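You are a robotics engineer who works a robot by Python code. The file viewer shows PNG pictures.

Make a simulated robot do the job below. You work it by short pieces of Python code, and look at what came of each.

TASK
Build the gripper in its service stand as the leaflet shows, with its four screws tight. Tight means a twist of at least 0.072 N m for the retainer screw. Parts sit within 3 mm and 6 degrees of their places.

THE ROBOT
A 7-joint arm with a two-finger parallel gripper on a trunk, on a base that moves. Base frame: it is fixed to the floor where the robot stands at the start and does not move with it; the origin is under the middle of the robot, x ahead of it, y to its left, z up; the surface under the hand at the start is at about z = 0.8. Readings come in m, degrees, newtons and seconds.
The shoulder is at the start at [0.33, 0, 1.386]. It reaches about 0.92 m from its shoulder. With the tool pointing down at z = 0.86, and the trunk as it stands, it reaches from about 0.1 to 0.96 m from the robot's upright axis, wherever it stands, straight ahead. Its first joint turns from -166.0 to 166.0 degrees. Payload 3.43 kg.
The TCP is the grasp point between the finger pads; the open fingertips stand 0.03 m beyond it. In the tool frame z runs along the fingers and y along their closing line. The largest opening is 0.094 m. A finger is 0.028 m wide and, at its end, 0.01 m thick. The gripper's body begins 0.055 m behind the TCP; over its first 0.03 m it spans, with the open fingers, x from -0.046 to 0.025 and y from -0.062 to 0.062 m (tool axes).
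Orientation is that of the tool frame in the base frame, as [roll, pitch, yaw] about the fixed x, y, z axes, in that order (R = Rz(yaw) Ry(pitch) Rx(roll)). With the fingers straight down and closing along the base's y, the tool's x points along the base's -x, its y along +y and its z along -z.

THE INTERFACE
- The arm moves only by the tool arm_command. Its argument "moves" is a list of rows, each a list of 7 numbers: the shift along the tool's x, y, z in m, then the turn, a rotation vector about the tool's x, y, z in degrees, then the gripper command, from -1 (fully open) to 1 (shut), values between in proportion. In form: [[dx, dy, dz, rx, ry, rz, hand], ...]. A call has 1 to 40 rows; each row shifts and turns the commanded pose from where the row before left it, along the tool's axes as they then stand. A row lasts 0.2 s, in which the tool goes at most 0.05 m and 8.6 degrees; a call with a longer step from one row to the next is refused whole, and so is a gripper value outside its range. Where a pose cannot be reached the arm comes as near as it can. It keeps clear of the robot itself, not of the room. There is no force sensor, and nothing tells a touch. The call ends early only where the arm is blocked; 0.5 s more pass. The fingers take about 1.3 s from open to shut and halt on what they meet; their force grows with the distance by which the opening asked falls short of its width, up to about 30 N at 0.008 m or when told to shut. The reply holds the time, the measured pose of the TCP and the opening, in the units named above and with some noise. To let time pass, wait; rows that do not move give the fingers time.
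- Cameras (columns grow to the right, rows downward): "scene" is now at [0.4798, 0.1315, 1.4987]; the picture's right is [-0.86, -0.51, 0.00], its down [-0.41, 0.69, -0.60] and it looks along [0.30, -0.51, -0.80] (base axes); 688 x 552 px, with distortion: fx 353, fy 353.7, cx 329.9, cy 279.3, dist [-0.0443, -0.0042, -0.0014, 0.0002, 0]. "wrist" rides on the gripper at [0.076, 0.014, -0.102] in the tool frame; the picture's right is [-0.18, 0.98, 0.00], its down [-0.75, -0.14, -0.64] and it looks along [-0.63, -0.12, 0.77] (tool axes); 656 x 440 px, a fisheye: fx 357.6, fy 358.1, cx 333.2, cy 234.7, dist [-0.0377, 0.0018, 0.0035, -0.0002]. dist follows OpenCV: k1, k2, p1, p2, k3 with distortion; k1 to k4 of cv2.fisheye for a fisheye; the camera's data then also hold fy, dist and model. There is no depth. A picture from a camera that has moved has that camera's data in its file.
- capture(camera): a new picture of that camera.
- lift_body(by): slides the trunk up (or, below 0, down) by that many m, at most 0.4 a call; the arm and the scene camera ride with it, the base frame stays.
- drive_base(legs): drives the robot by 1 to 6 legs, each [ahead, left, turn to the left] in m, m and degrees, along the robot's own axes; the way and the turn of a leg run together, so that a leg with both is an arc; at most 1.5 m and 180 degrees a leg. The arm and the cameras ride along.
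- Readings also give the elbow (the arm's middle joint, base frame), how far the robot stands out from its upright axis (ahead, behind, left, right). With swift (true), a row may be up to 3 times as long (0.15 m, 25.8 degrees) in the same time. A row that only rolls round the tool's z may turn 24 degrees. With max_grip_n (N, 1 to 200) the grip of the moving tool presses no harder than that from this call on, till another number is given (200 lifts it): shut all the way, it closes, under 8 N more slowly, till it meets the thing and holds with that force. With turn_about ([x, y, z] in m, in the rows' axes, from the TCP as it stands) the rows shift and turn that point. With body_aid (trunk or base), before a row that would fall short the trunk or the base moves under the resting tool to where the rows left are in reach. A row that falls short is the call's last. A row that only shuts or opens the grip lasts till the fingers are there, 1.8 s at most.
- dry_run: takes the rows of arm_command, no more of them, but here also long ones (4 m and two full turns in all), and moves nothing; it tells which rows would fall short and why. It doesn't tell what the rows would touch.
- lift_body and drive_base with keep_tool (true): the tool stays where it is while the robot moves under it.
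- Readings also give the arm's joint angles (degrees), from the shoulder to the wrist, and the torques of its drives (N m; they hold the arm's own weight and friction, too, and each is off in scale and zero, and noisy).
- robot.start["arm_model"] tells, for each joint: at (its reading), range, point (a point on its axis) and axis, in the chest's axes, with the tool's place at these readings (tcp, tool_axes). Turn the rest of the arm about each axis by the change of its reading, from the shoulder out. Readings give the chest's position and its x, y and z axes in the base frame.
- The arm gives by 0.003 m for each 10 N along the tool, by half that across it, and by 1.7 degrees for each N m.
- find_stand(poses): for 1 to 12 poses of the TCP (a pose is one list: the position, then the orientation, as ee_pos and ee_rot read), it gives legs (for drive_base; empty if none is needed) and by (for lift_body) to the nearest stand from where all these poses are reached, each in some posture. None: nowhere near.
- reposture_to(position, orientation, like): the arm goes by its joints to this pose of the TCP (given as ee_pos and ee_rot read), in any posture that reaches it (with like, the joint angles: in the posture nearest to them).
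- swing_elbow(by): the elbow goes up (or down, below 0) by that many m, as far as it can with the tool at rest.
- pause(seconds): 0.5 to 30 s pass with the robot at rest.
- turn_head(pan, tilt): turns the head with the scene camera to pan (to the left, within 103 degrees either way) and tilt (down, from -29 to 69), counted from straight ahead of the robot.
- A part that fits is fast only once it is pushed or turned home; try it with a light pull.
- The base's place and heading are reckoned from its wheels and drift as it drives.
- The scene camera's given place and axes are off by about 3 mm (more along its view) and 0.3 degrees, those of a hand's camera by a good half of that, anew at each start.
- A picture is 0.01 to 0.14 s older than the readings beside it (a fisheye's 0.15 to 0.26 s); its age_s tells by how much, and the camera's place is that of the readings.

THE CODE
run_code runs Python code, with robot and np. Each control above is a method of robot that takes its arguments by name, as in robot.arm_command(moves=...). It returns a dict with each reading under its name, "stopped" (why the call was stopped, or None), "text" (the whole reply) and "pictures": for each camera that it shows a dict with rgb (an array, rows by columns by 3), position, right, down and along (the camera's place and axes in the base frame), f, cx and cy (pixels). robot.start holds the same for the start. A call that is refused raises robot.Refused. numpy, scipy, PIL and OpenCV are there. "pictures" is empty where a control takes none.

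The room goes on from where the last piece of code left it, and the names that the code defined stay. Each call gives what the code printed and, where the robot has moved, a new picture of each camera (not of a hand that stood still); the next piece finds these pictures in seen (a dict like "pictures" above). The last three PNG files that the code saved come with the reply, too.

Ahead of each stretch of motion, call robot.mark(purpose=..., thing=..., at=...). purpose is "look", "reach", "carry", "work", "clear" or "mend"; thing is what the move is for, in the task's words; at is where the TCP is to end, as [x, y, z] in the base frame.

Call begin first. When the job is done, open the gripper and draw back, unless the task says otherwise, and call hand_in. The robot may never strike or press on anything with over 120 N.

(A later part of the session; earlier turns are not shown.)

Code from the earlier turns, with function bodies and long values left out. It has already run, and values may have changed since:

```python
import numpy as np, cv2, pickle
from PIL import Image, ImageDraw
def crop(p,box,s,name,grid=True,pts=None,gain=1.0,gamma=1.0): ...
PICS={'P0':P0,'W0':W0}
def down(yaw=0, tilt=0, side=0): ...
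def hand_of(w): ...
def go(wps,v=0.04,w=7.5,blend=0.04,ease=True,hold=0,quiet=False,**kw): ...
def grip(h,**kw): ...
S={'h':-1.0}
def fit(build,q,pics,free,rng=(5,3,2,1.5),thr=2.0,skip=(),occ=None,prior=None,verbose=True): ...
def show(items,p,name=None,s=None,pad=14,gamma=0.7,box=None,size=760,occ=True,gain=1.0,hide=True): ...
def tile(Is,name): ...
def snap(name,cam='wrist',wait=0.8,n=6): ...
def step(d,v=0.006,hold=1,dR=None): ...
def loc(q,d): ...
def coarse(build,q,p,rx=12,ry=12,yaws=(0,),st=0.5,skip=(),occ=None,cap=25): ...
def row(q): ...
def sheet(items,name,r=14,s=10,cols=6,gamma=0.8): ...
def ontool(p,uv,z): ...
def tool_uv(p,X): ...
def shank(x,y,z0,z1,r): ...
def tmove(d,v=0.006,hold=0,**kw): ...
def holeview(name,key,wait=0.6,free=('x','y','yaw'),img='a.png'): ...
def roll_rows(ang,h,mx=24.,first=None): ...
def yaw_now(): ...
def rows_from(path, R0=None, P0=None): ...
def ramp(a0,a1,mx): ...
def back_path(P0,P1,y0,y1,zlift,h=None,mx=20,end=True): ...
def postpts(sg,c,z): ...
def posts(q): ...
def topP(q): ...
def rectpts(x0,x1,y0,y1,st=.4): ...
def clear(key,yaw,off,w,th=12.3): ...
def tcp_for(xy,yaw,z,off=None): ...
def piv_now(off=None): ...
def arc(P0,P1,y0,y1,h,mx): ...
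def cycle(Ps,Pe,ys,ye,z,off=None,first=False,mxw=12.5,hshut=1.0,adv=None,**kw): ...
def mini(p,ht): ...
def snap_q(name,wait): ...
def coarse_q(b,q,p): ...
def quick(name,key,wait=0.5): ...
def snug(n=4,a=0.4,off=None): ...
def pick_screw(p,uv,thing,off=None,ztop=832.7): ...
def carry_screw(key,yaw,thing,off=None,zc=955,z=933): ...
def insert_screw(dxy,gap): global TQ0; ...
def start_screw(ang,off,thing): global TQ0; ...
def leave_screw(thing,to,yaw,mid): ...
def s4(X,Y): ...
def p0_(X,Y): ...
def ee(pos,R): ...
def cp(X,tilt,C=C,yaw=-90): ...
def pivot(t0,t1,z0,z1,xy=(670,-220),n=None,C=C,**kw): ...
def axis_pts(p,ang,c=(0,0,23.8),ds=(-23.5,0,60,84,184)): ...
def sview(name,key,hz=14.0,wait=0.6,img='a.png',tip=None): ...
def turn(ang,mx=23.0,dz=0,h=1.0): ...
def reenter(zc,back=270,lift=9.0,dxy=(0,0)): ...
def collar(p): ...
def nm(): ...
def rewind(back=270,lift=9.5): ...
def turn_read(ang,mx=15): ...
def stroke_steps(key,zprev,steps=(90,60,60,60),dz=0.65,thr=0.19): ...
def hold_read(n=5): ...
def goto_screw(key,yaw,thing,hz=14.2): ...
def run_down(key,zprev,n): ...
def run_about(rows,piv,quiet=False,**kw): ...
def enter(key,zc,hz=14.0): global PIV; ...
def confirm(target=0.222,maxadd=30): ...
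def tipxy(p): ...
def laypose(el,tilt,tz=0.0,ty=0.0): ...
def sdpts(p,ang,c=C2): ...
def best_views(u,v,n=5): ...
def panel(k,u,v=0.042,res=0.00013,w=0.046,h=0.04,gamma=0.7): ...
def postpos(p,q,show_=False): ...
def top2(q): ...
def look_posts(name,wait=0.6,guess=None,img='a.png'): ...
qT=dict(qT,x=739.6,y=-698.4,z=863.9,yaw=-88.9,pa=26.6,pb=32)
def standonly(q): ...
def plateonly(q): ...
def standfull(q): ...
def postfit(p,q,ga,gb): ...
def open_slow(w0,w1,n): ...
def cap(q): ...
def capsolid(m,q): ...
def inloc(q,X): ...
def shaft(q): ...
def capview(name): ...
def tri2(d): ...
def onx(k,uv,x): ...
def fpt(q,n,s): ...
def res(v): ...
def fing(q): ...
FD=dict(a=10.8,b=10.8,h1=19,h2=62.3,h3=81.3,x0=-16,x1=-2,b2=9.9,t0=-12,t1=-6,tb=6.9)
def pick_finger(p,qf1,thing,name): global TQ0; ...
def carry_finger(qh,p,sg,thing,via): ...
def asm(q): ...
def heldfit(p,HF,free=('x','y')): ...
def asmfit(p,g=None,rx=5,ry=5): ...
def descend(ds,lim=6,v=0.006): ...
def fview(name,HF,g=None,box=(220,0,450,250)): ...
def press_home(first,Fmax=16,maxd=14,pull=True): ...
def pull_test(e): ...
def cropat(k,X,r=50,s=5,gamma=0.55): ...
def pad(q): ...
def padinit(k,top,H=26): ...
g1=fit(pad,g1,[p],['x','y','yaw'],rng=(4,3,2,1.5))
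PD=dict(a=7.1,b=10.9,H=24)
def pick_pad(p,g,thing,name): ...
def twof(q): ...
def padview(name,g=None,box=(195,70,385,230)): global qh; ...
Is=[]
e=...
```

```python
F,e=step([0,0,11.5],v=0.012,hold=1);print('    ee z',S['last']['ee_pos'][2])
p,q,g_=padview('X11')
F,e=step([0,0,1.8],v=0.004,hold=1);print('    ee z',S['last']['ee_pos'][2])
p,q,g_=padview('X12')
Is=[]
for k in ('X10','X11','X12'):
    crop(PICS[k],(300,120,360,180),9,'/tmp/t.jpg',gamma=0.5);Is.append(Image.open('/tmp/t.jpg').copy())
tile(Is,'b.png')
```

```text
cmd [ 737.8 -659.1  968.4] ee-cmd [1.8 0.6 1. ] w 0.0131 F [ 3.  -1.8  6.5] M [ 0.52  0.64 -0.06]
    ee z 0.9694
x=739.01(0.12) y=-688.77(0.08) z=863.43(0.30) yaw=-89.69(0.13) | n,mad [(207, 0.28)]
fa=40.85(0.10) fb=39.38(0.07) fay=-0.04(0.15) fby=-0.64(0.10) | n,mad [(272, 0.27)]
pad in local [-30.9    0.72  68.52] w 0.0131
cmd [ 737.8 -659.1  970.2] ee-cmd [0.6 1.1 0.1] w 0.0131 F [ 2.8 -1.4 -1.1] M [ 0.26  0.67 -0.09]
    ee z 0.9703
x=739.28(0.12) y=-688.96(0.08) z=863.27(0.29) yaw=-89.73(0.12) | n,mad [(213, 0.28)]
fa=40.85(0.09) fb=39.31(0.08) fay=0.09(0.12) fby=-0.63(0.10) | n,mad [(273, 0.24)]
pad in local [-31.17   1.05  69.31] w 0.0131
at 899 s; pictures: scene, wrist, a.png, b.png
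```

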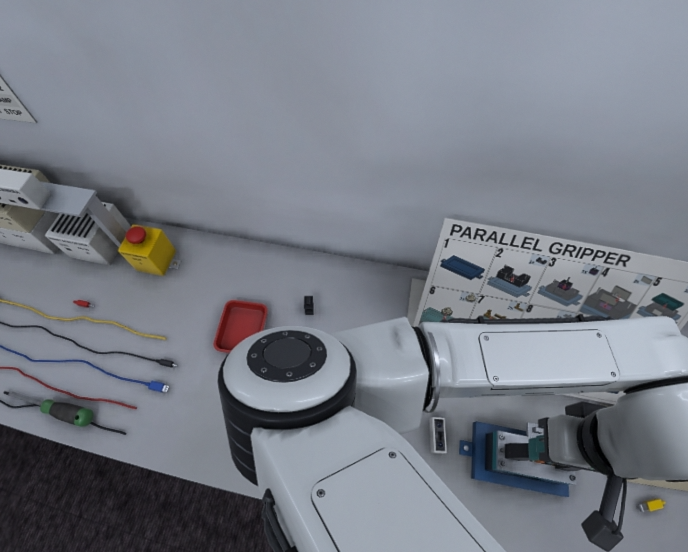

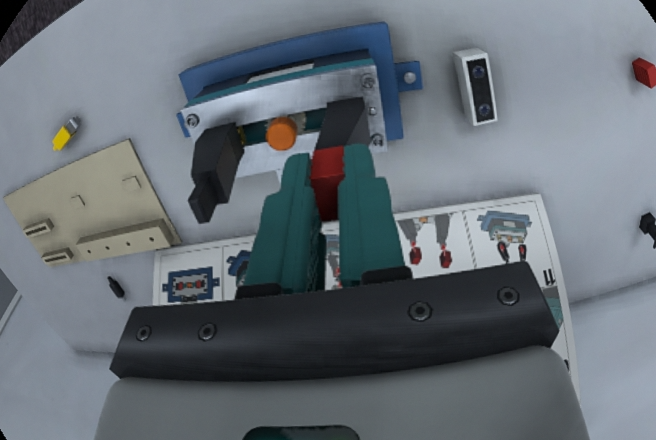

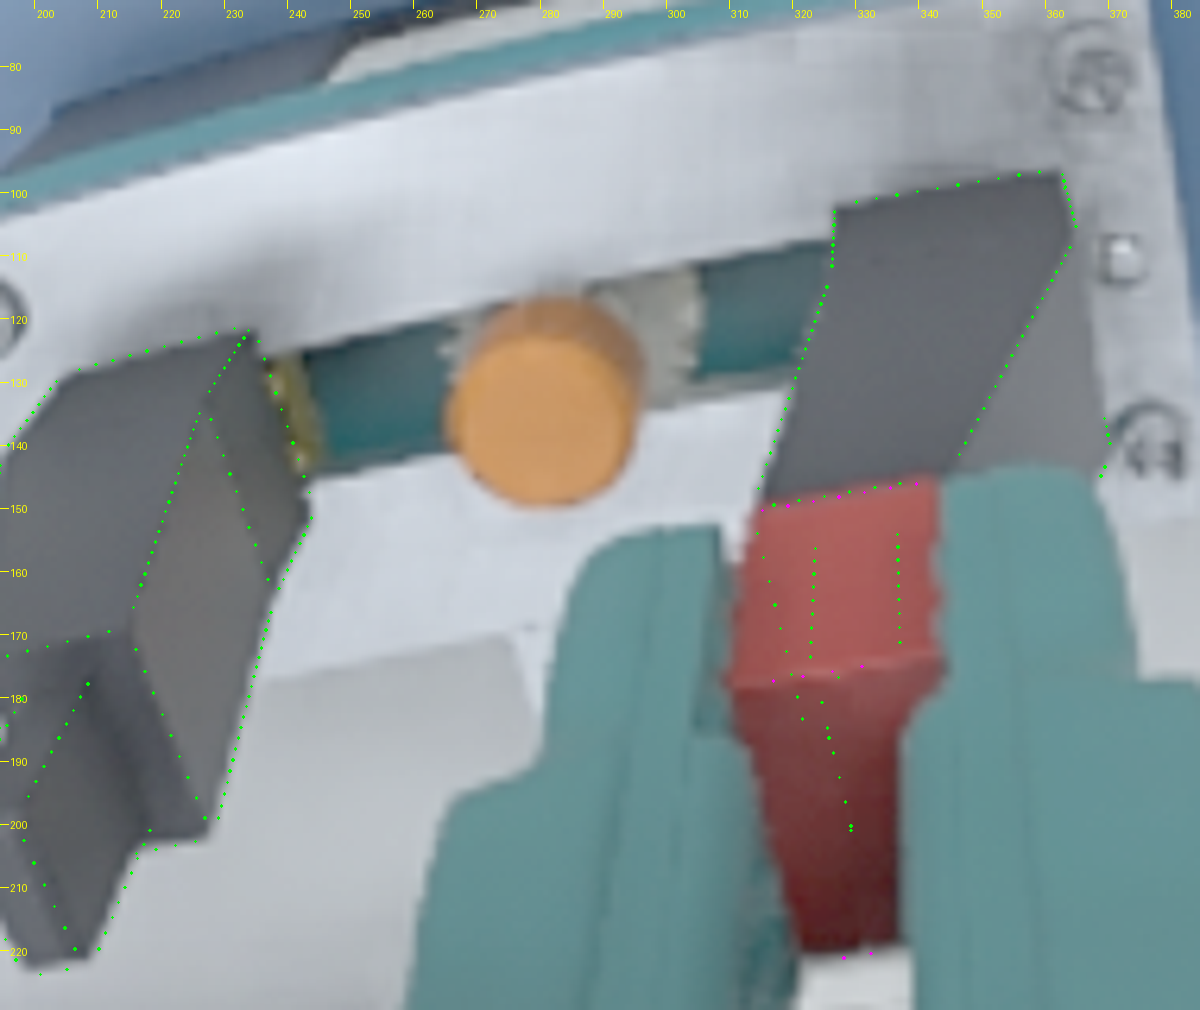

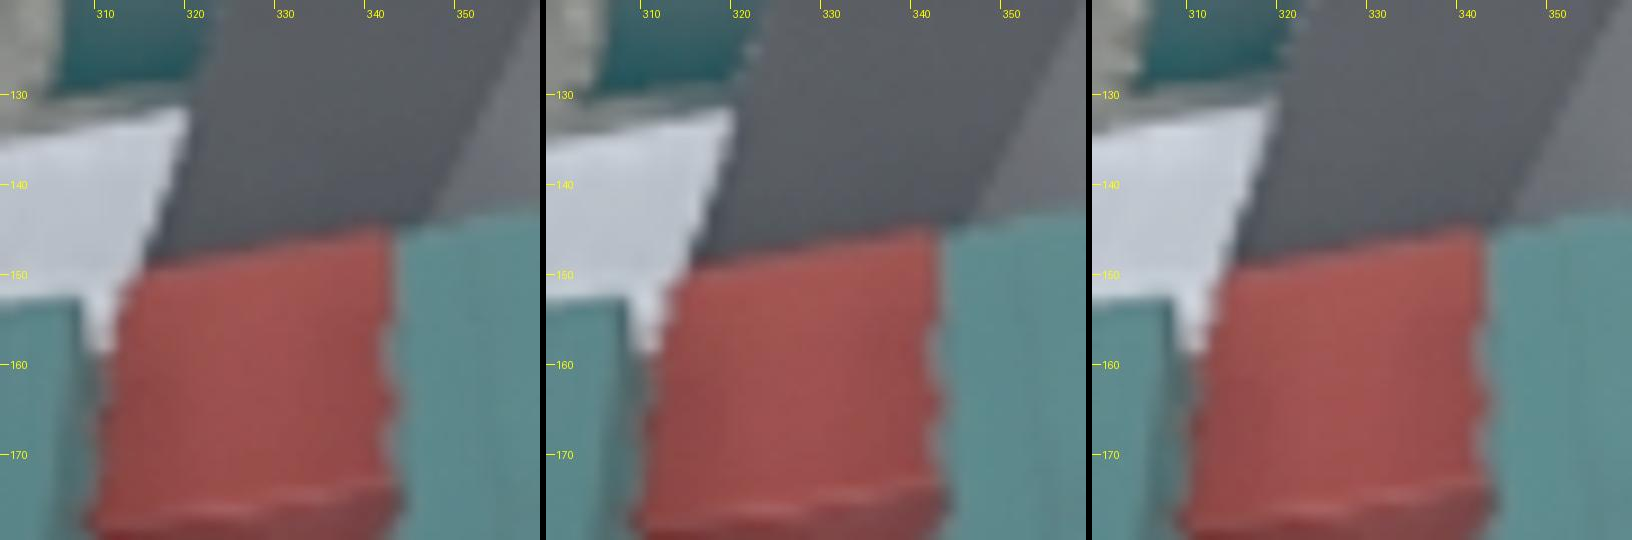

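```python
F,e=step([0,0.2,-7.5],v=0.008,hold=2)
F,e=step([0,0,5.5],v=0.012,hold=0)
robot.mark(purpose='clear',thing='first red pad',at=(S['p']+[0,0,0.035]).tolist())
grip(hand_of(0.030))
go([(S['p']+[0,0,0.036],None)],v=0.02,quiet=True)
p=snap_q('X13',0.5);q=asmfit(p,dict(x=738.8,y=-689),3,3)
g_=fit(twof,dict(q,**FD,fz=6.5,fa=40.8,fb=39.3),[p],['fa','fb','fay','fby'],rng=(3,2,1.5))
X=loc(q,[-31.6,0,68.8]);gp=fit(pad,dict(PD,x=X[0],y=X[1],z=X[2],yaw=q['yaw']),[p],['x','y','yaw'],rng=(2,1.5));print(inloc(q,[gp['x'],gp['y'],gp['z']]).round(2))
show([(twof,g_),(pad,gp)],p,'a.png',size=1300,box=(195,60,385,230),occ=False,gamma=0.45)
```

```text
cmd [ 737.8 -658.9  962.7] ee-cmd [0.2 0.9 6.6] w 0.0131 F [ 3.2  0.2 17.8] M [ 0.09  0.75 -0.13]
cmd [ 737.8 -658.9  968.2] ee-cmd [0.3 0.8 1.2] w 0.0131 F [ 1.8 -1.4  4.2] M [ 0.35  0.49 -0.1 ]
t 900.7 pos [0.7392, -0.658, 0.9685] rot [179.9, -0.2, -179.8] w 0.0302 err mm [1.4 0.9 0.3] deg [ 0.1  0.2 -0.3] stop None
   q [-55.1, 62.9, 113.6, 125.5, -54.8, -88.7, -76.1] tq [-0.17, 11.04, -7.37, 5.67, -1.02, -0.03, 0.1]
x=738.81(0.12) y=-688.98(0.07) z=863.16(0.32) yaw=-89.67(0.12) | n,mad [(261, 0.25)]
fa=40.84(0.09) fb=39.23(0.07) fay=-0.10(0.13) fby=-0.62(0.10) | n,mad [(297, 0.26)]
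x=739.21(0.12) y=-657.51(0.08) yaw=-89.17(0.44) | n,mad [(83, 0.29)]
[-31.47   0.58  68.8 ]
at 902 s; pictures: scene, wrist, a.png
```

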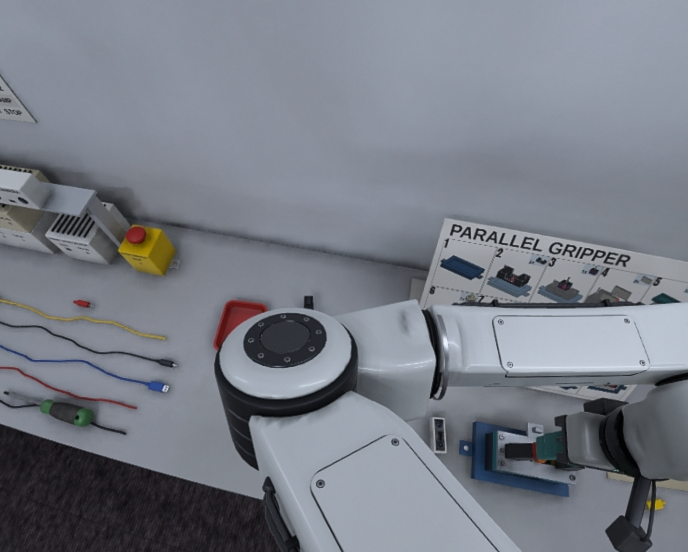

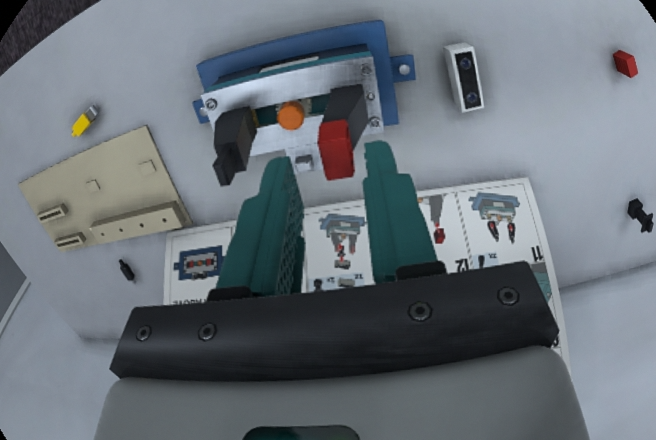

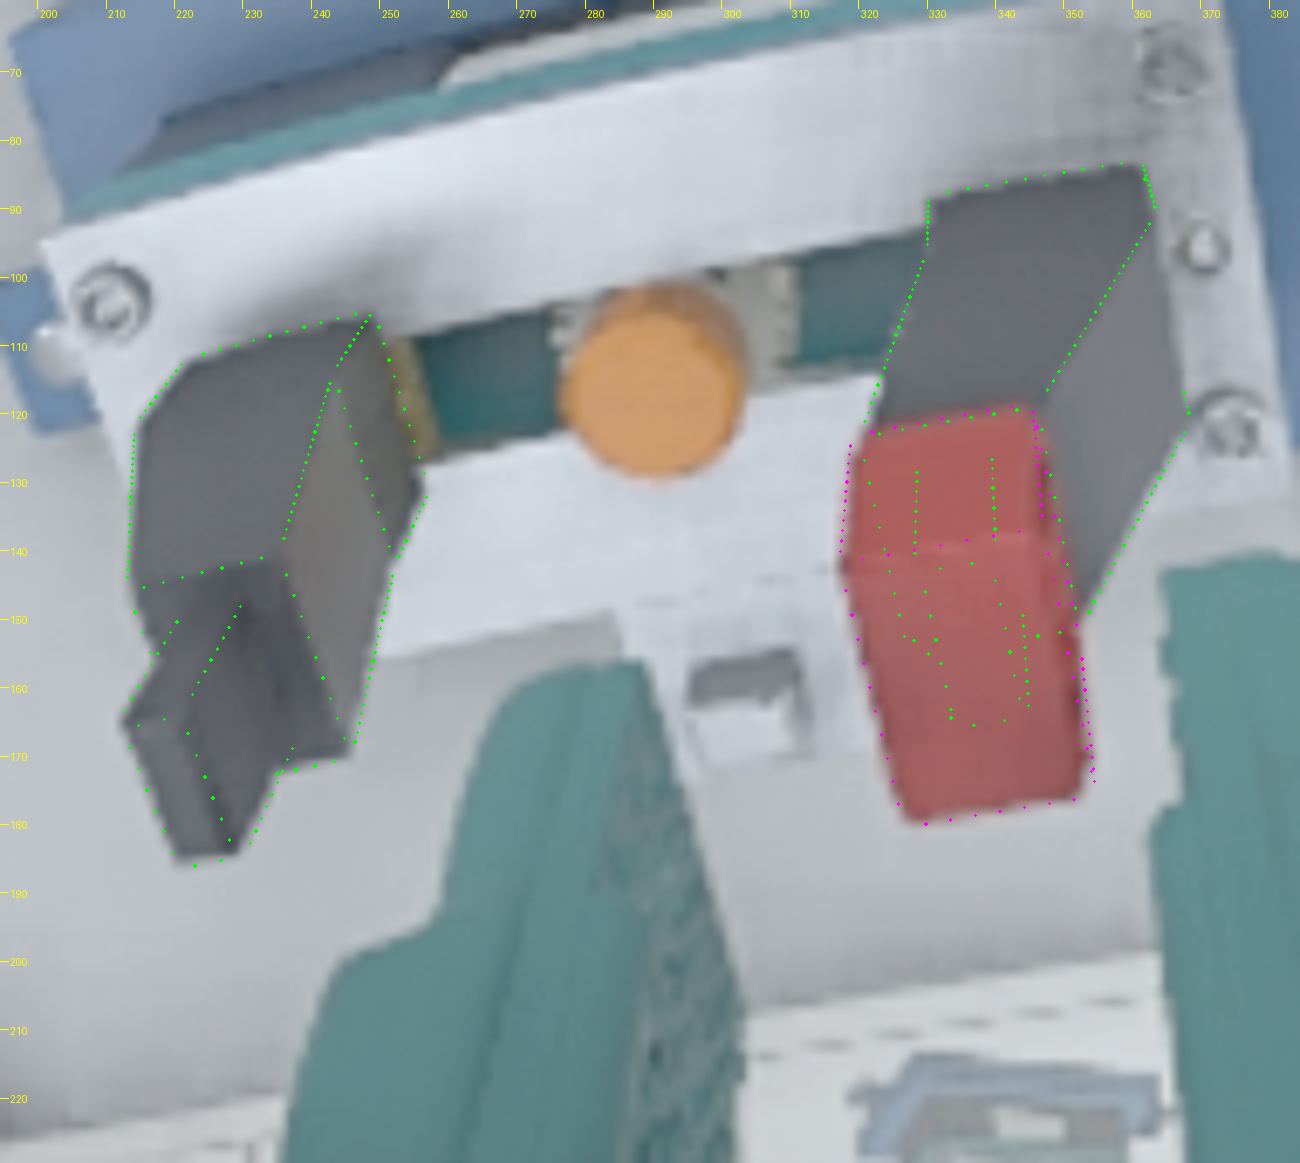

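```python
yw=g1['yaw']+90 if 0 else 28.5
X=np.array([730.1,-350.0,868])/1000
robot.mark(purpose='reach',thing='second red pad',at=[X[0],X[1],0.837])
go([((0.737,-0.58,1.005),down(6),hand_of(0.032)),(np.r_[X[:2]+[0,-0.02],0.92],down(yw-2),None),(X-[0.0005,0.001,0],down(yw),None)],v=0.042,w=8.4,blend=0.035)
p=snap('Y1',wait=0.6)
gp1=dict(PD,x=730.1,y=-350,z=799.5,yaw=-61.5)
gp1=coarse(pad,gp1,p,4,4,yaws=(-2,0,2));gp1=fit(pad,gp1,[p],['x','y','yaw'],rng=(3,2,1.5))
print(fit(pad,gp1,[p],['x','y','yaw','a','b','H'],rng=(2,1.5)) and '')
show([(pad,gp1)],p,'a.png',size=900,pad=20,occ=False,gamma=0.6)
```

```text
t 904.6 pos [0.7295, -0.351, 0.8678] rot [-179.8, -0.1, -151.8] w 0.032 err mm [-0.1  0.  -0.2] deg [-0.22 -0.01 -0.3 ] stop None
   q [-96.2, 71.5, 125.3, 101.5, -61.7, -61.7, -45.9] tq [-0.09, 15.81, -8.18, 4.62, -0.8, -0.16, 0.05]
Y1 tool [ 730.1 -351.2  868.5] [-1.7992e+02 -9.0000e-02 -1.5182e+02] w 0.032 | -cmd [ 0.5 -0.2  0.5] [-0.11  0.04 -0.32] cam-ee [ 0.8 -0.1  0.8] fk-tool [-0.7 -0.2  0.6]
coarse 3.84 {'x': 729.6, 'y': -349.5, 'yaw': -63.5}
x=729.88(0.13) y=-349.75(0.08) yaw=-60.60(0.46) | n,mad [(83, 0.36)]
x=729.49(0.23) y=-349.82(0.10) yaw=-61.62(0.56) a=7.30(0.08) b=10.47(0.15) H=25.32(0.54) | n,mad [(81, 0.2)]
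at 905 s; pictures: scene, wrist, a.png
```

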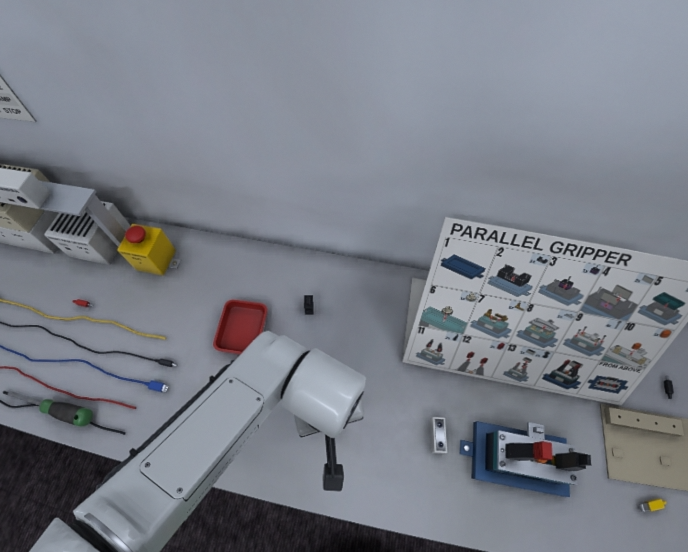

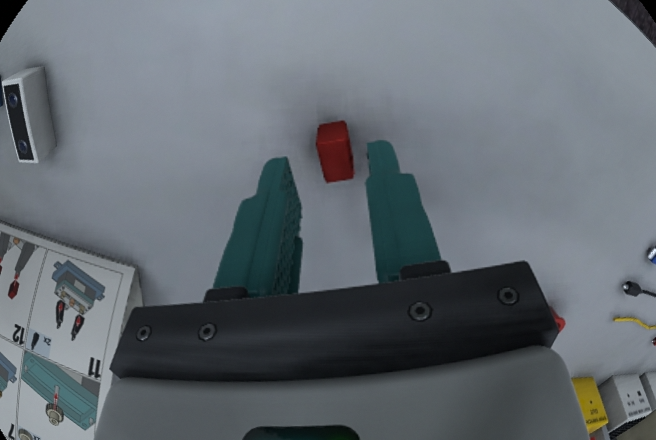

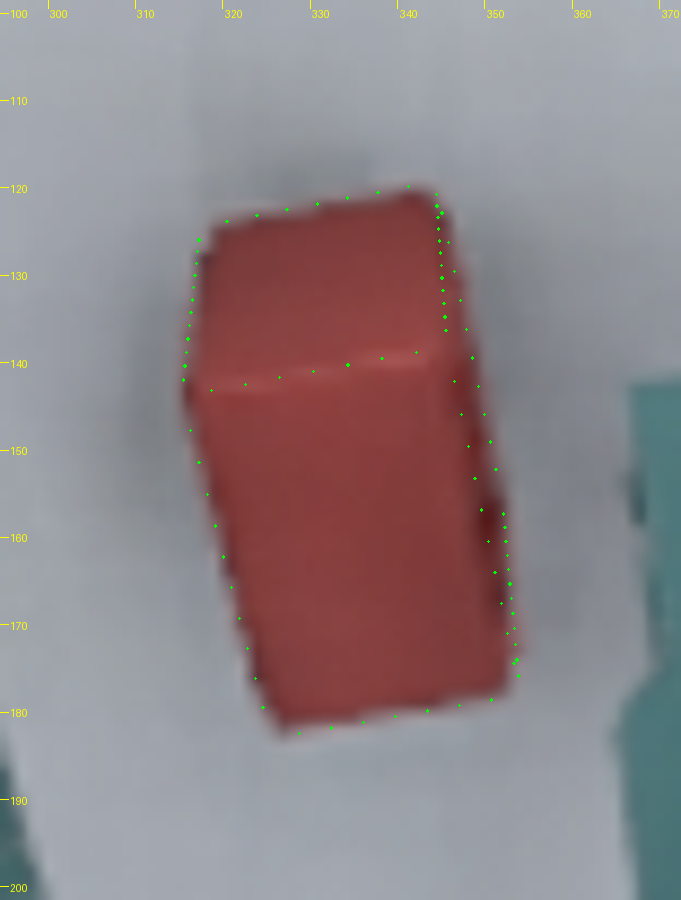

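```python
gp1['yaw']=-61.2
p,qh,HP2=pick_pad(p,gp1,'second red pad','Y2')
assert 0.012<p['width']<0.0145
Is=[]
for k in ('X2','Y2'):
    crop(PICS[k],(300,135,360,230),9,'/tmp/t.jpg',gamma=0.5);Is.append(Image.open('/tmp/t.jpg').copy())
tile(Is,'b.png')
```

```text
t 907.0 pos [0.7298, -0.3483, 0.839] rot [179.6, 0.0, -150.9] w 0.0132 err mm [0.4 1.3 2.5] deg [ 0.23  0.23 -0.02] stop None
   q [-95.1, 68.7, 127.0, 96.8, -59.8, -59.3, -45.9] tq [0.0, 15.03, -7.68, 4.28, -0.92, 0.03, 0.11]
Y2 tool [ 730.  -348.6  838.6] [ 1.7962e+02  3.0000e-02 -1.5088e+02] w 0.0132 | -cmd [0.6 1.  2.1] [0.23 0.2  0.01] cam-ee [ 0.3 -0.4 -0.6] fk-tool [-0.4  1.4 -1.3]
x=730.45(5.78) y=-348.55(10.52) | n,mad [(16, 0.4)]
in tool [-0.43 -0.44 39.09]
x=728.63(5.87) y=-349.51(10.57) z=803.65(1.93) | n,mad [(15, 0.09)]
803.654388401724
at 908 s; pictures: scene, wrist, a.png, b.png
```

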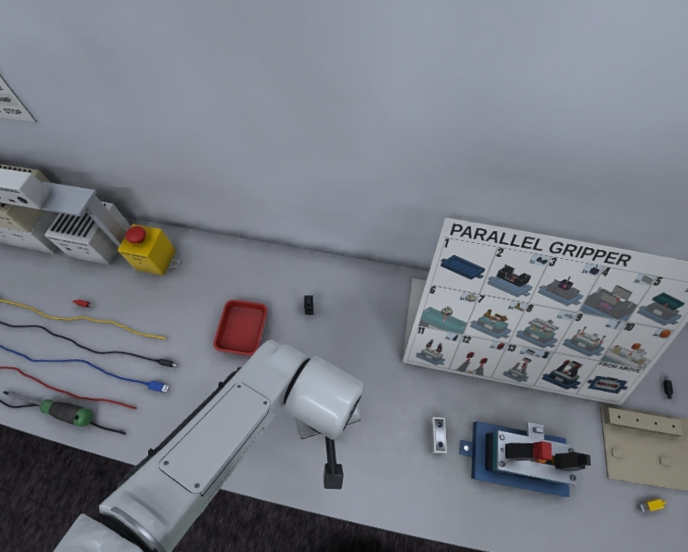

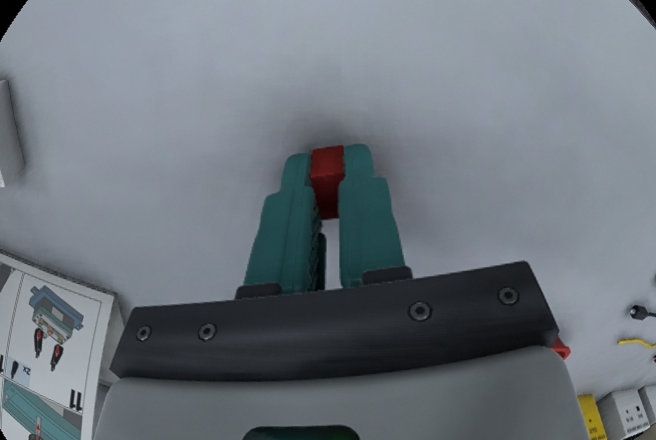

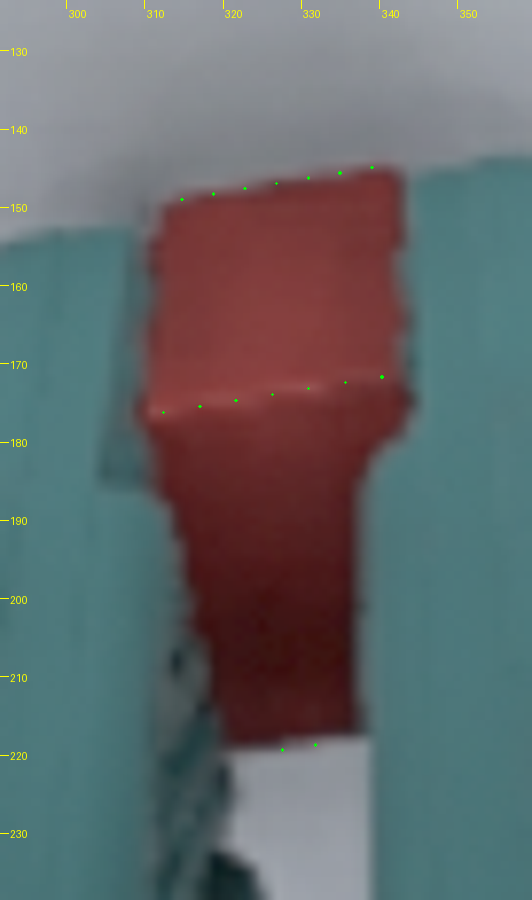

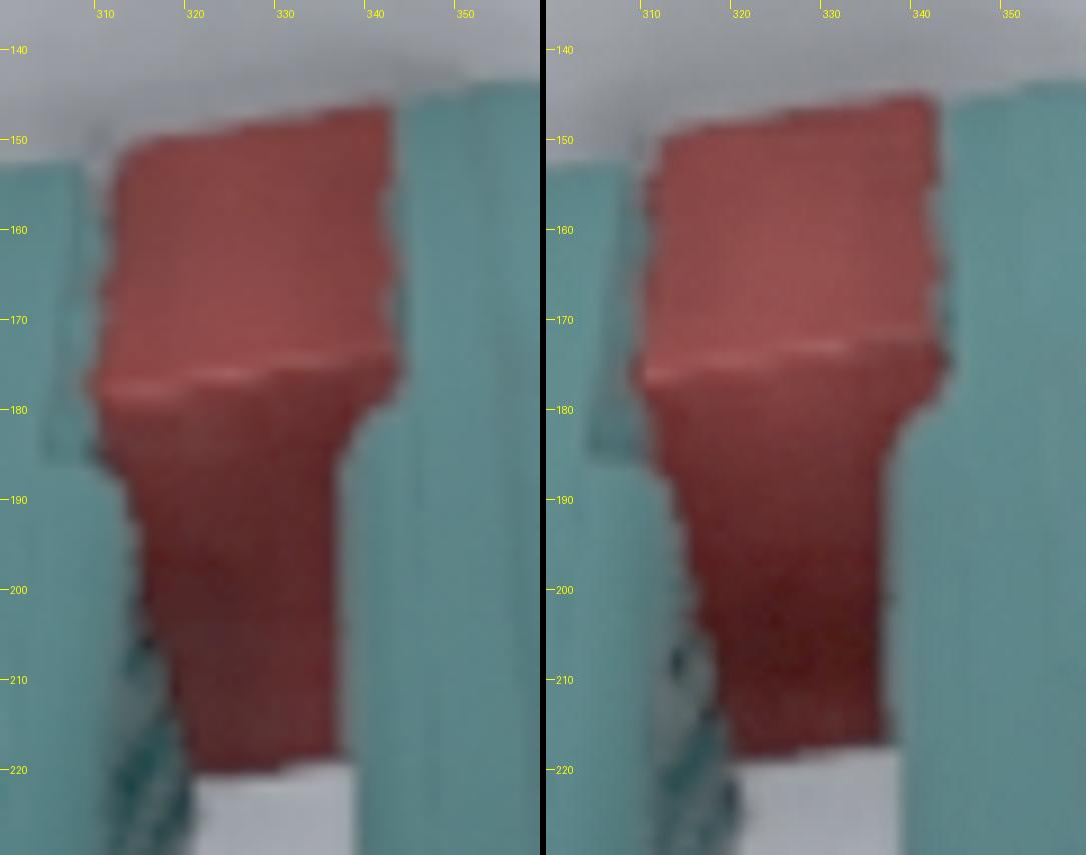

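```python
HP=(np.array([-0.28,-0.12,38.7]),HP2[1])
qT.update(fa=40.8,fb=39.3,fay=0.0,fby=-0.6,x=738.8,y=-689,z=863,yaw=-89.67)
X=loc(qT,[30.6,0.4,87.8+6]);Rt=down(0.6);pt=(X-Rt@HP[0])/1000+np.array([-0.0008,-0.0005,0.0003])
p0=S['p'].copy()
wp=[(p0+[0.001,-0.003,0.06],None),((0.735,-0.50,1.01),down(14)),((pt[0],-0.63,1.022),down(3)),(pt+[0,0.004,0.026],Rt),(pt,Rt)]
robot.mark(purpose='carry',thing='second red pad',at=(pt-[0,0,0.025]).tolist())
go(wp,v=0.04,w=8.4,blend=0.018)
p,q,g_=padview('Y3',dict(x=738.8,y=-689),box=(280,50,470,210))
```

```text
t 910.8 pos [0.74, -0.7183, 0.999] rot [-179.9, -0.2, -179.3] w 0.0132 err mm [1.7 1.7 3.2] deg [-0.1  0.2  0.1] stop None
   q [-41.7, 62.5, 106.1, 125.0, -58.8, -93.6, -86.0] tq [-0.51, 11.48, -7.69, 4.99, -0.89, 0.04, 0.14]
x=738.68(0.12) y=-688.40(0.07) z=863.05(0.31) yaw=-89.61(0.10) | n,mad [(301, 0.29)]
fa=40.69(0.06) fb=39.33(0.06) fay=-0.29(0.11) fby=-0.58(0.11) | n,mad [(272, 0.21)]
pad in local [30.31  0.85 96.33] w 0.0132
at 911 s; pictures: scene, wrist, a.png
```

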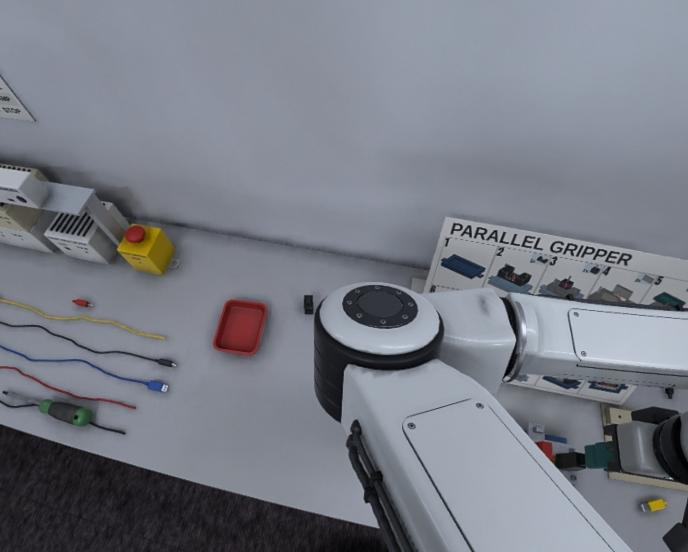

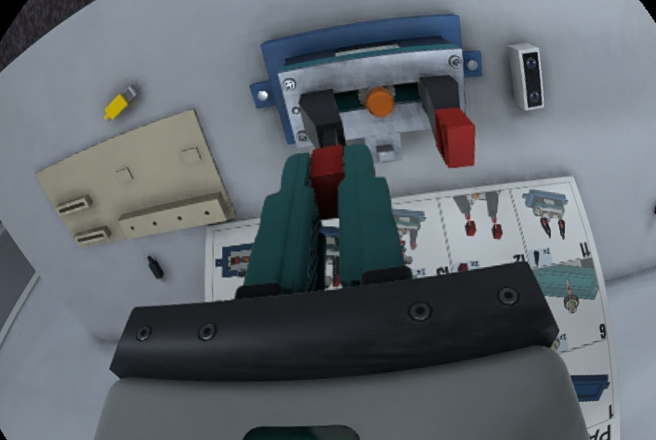

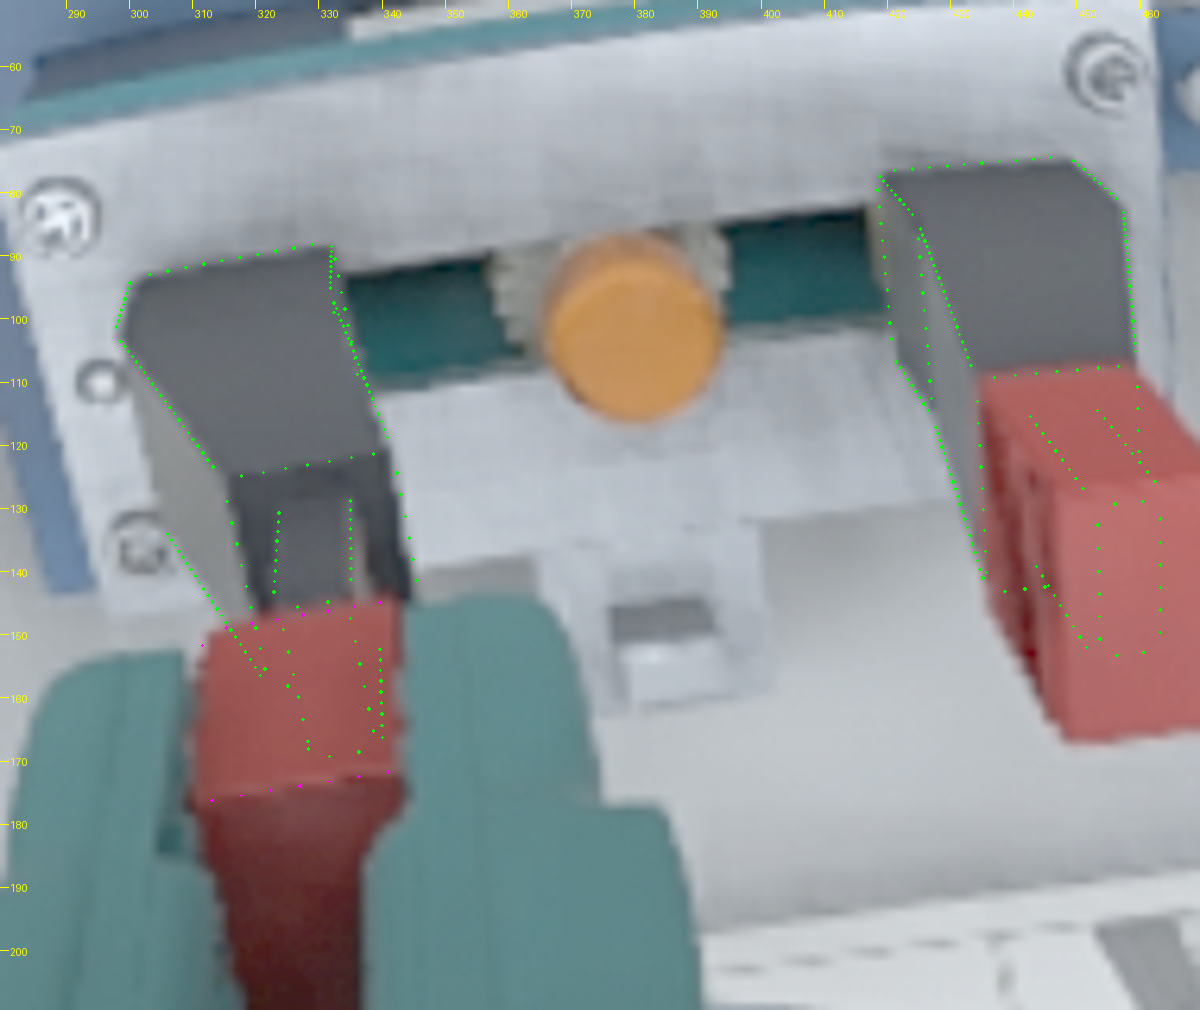

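```python
robot.mark(purpose='work',thing='second red pad',at=(S['p']-[0,0,0.028]).tolist())
step([-0.4,-0.3,-6.5],v=0.006,hold=0)
TQ0=np.array(S['last']['joint torques']);e0=(S['last']['ee_pos'][2]-S['p'][2])*1000
for d in (4.5,2.0):
    F,e=step([0,0,-d],v=0.005,hold=1)
    if F[2]>4.5 or e[2]-e0>2.2: break
p,q,g_=padview('Y4',dict(x=738.8,y=-689),box=(280,50,470,210))
```

```text
cmd [ 737.9 -720.3  989.3] ee-cmd [-1.   1.8  1.3] w 0.0132 F [ 2.3 -4.   1.3] M [ 0.94  0.55 -0.05]
cmd [ 737.9 -720.3  984.8] ee-cmd [-0.3  2.   4. ] w 0.0132 F [1.2 0.5 6.5] M [-0.15  0.19 -0.06]
x=738.66(0.11) y=-689.33(0.06) z=862.77(0.24) yaw=-89.66(0.11) | n,mad [(270, 0.23)]
fa=40.63(0.07) fb=39.30(0.07) fay=-0.24(0.12) fby=-0.57(0.12) | n,mad [(264, 0.26)]
pad in local [29.87 -0.73 87.37] w 0.0132
at 913 s; pictures: scene, wrist, a.png
```

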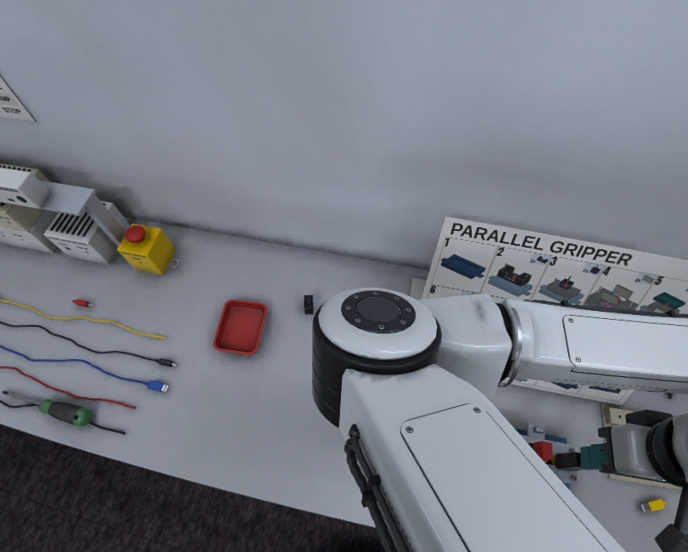

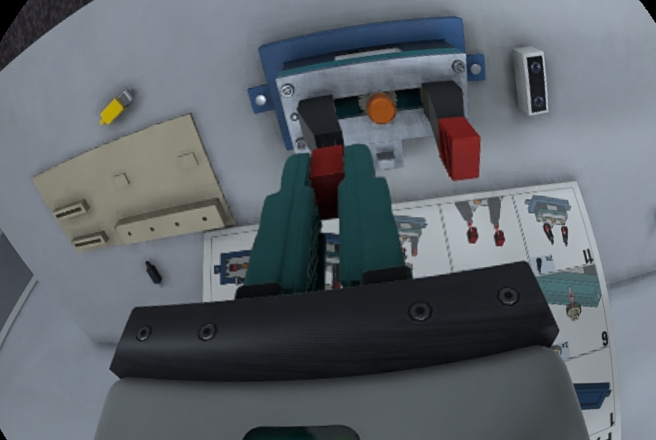

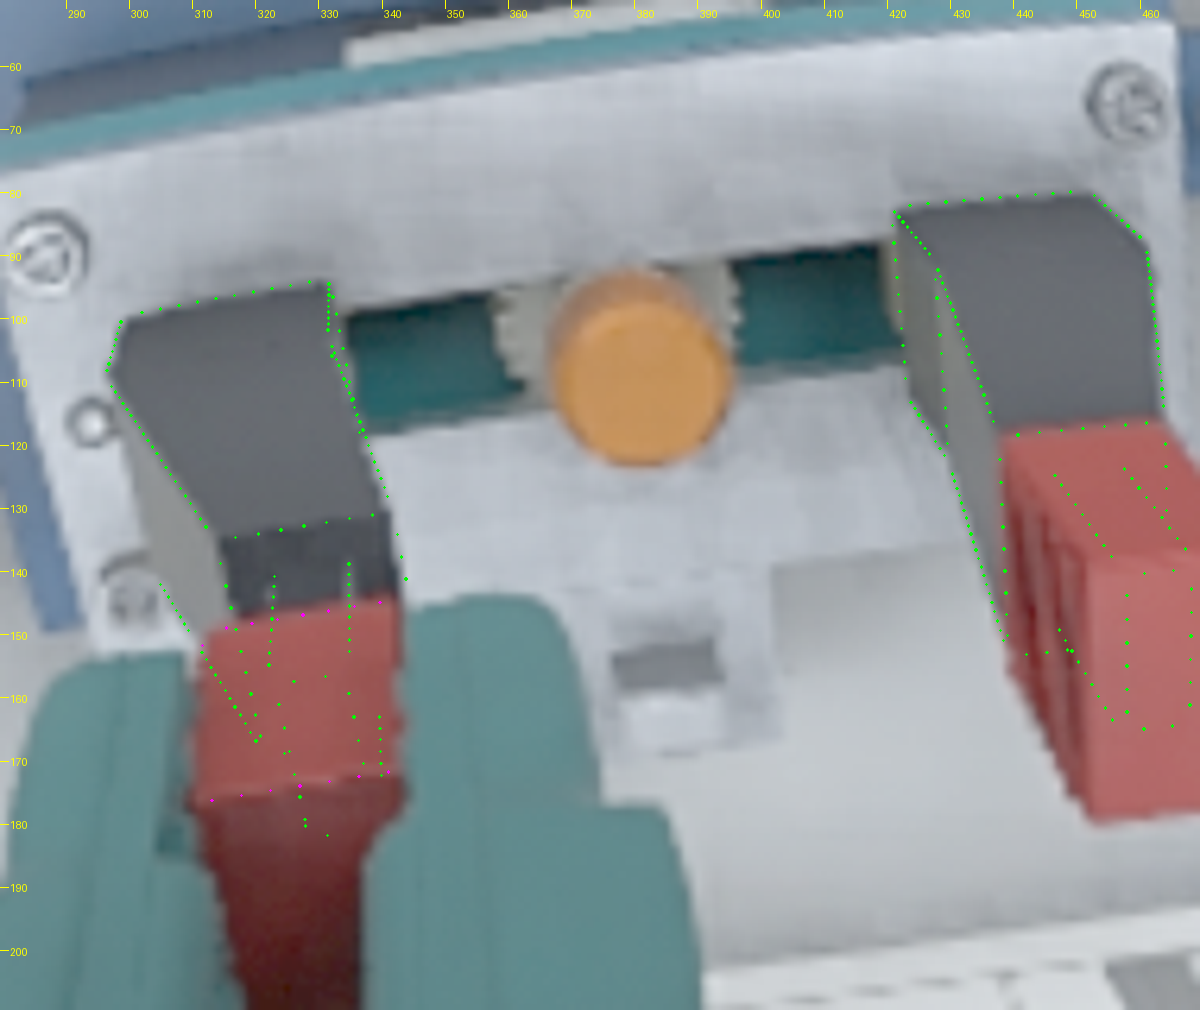

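```python
F,e=step([1.3,-0.7,1.2],v=0.003,hold=1)
F,e=step([0,0,-1.8],v=0.004,hold=1)
p,q,g_=padview('Y5',dict(x=738.8,y=-689),box=(280,50,470,210))
```

```text
cmd [ 739.2 -721.   986. ] ee-cmd [0.2 0.7 1.4] w 0.0132 F [-1.2  1.5  0.2] M [-0.28 -0.25 -0.02]
cmd [ 739.2 -721.   984.2] ee-cmd [0.7 1.5 1.9] w 0.0132 F [-1.6  1.2 -0.7] M [-0.28 -0.34 -0.02]
x=739.05(0.10) y=-688.94(0.06) z=863.00(0.24) yaw=-89.60(0.12) | n,mad [(274, 0.24)]
fa=40.62(0.06) fb=39.33(0.06) fay=-0.32(0.12) fby=-0.42(0.10) | n,mad [(258, 0.2)]
pad in local [30.49  0.84 84.29] w 0.0132
at 915 s; pictures: scene, wrist, a.png
```

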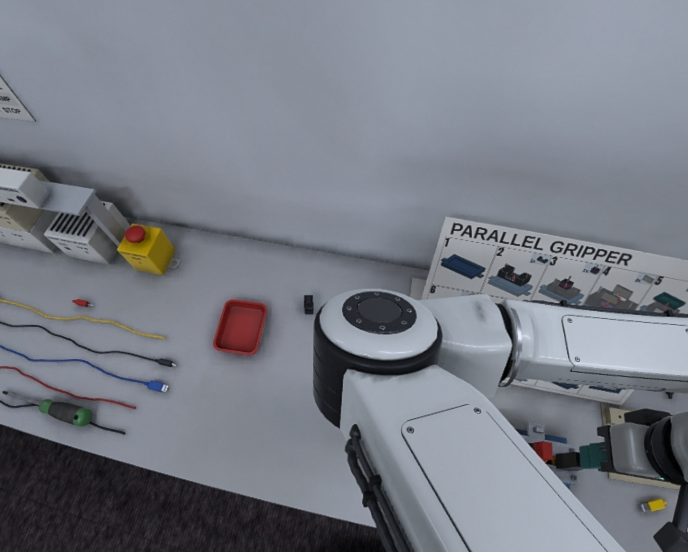

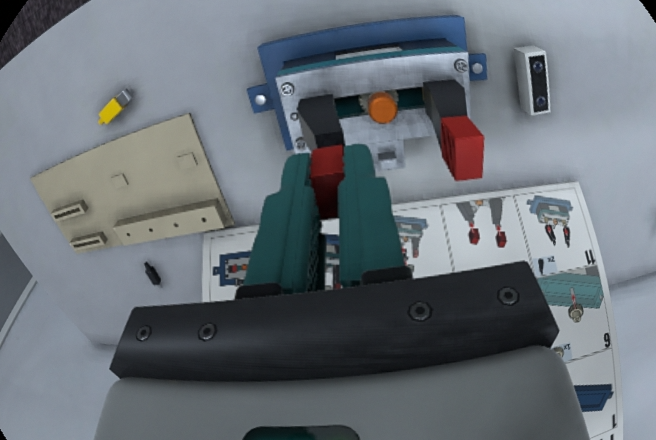

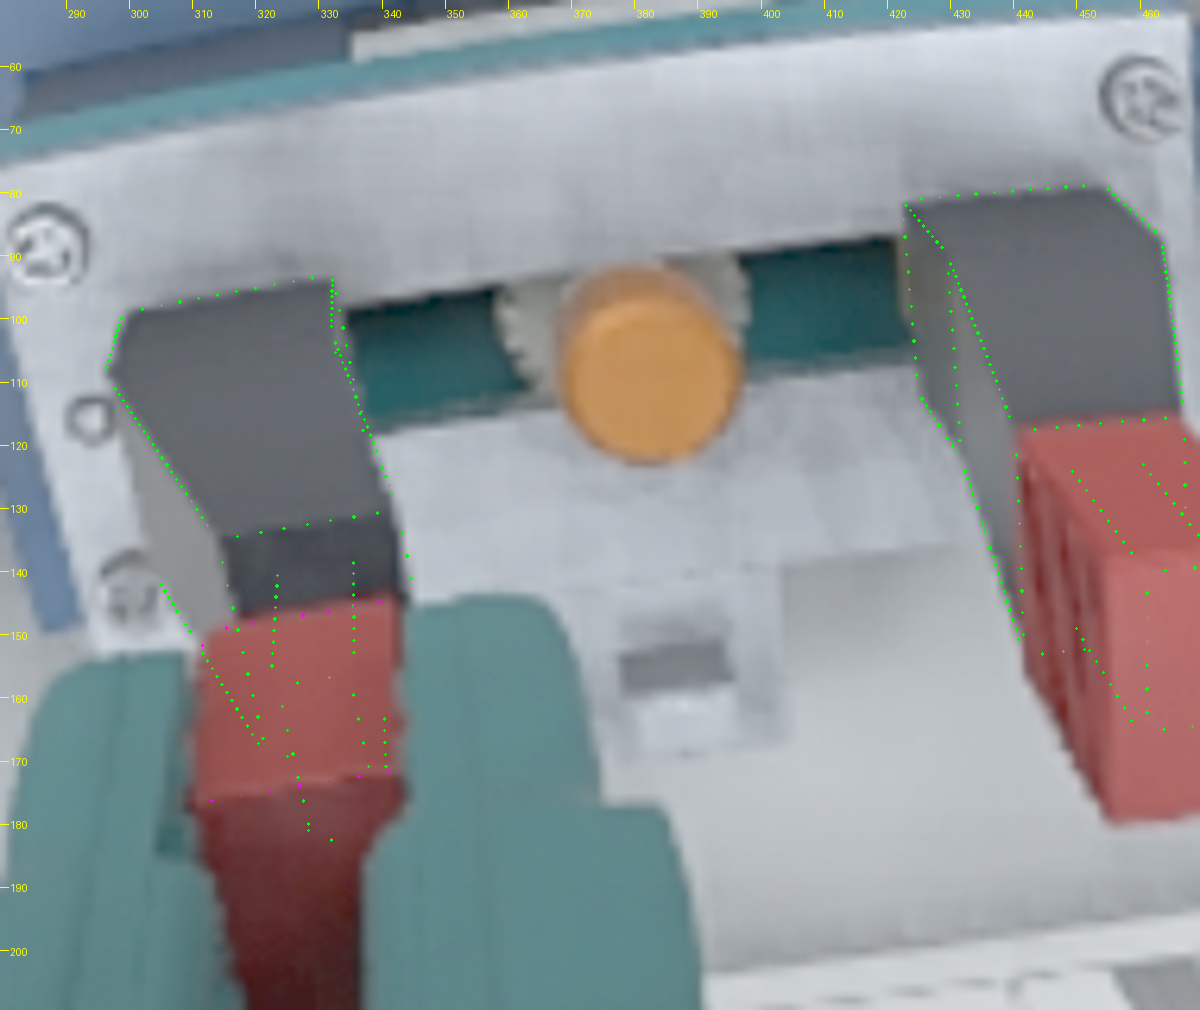

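```python
F,e=step([-0.3,-0.7,-12],v=0.008,hold=1)
e0=e[2]
tot=0
for d in (4,3,2.5,2,1.5):
    F,e=step([0,0,-d],v=0.006,hold=1)
    if F[2]>21 or e[2]-e0>8.5: break
p,q,g_=padview('Y6',dict(x=738.8,y=-689),box=(280,50,470,210))
```

```text
cmd [ 738.9 -721.7  972.2] ee-cmd [-0.4  2.2  1.7] w 0.0132 F [-1.7  3.7 -0.8] M [-0.71 -0.37  0.01]
cmd [ 738.9 -721.7  968.2] ee-cmd [0.7 1.1 1.3] w 0.0132 F [ 0.6  1.  -0.9] M [-0.25  0.18 -0.06]
cmd [ 738.9 -721.7  965.2] ee-cmd [0.8 1.1 4.2] w 0.0132 F [0.2 2.4 8.3] M [-0.44  0.06 -0.03]
cmd [ 738.9 -721.7  962.7] ee-cmd [0.7 1.1 6.7] w 0.0132 F [-0.2  2.3 14.1] M [-0.37 -0.01  0.  ]
cmd [ 738.9 -721.7  960.7] ee-cmd [0.7 1.1 8.6] w 0.0132 F [-1.1  2.2 24.6] M [-0.19 -0.33 -0.02]
x=739.02(0.10) y=-689.50(0.06) z=862.98(0.25) yaw=-89.60(0.11) | n,mad [(235, 0.25)]
fa=40.55(0.06) fb=39.96(0.06) fay=-0.24(0.13) fby=-0.53(0.13) | n,mad [(239, 0.22)]
pad in local [31.53  0.34 67.98] w 0.0132
at 918 s; pictures: scene, wrist, a.png
```

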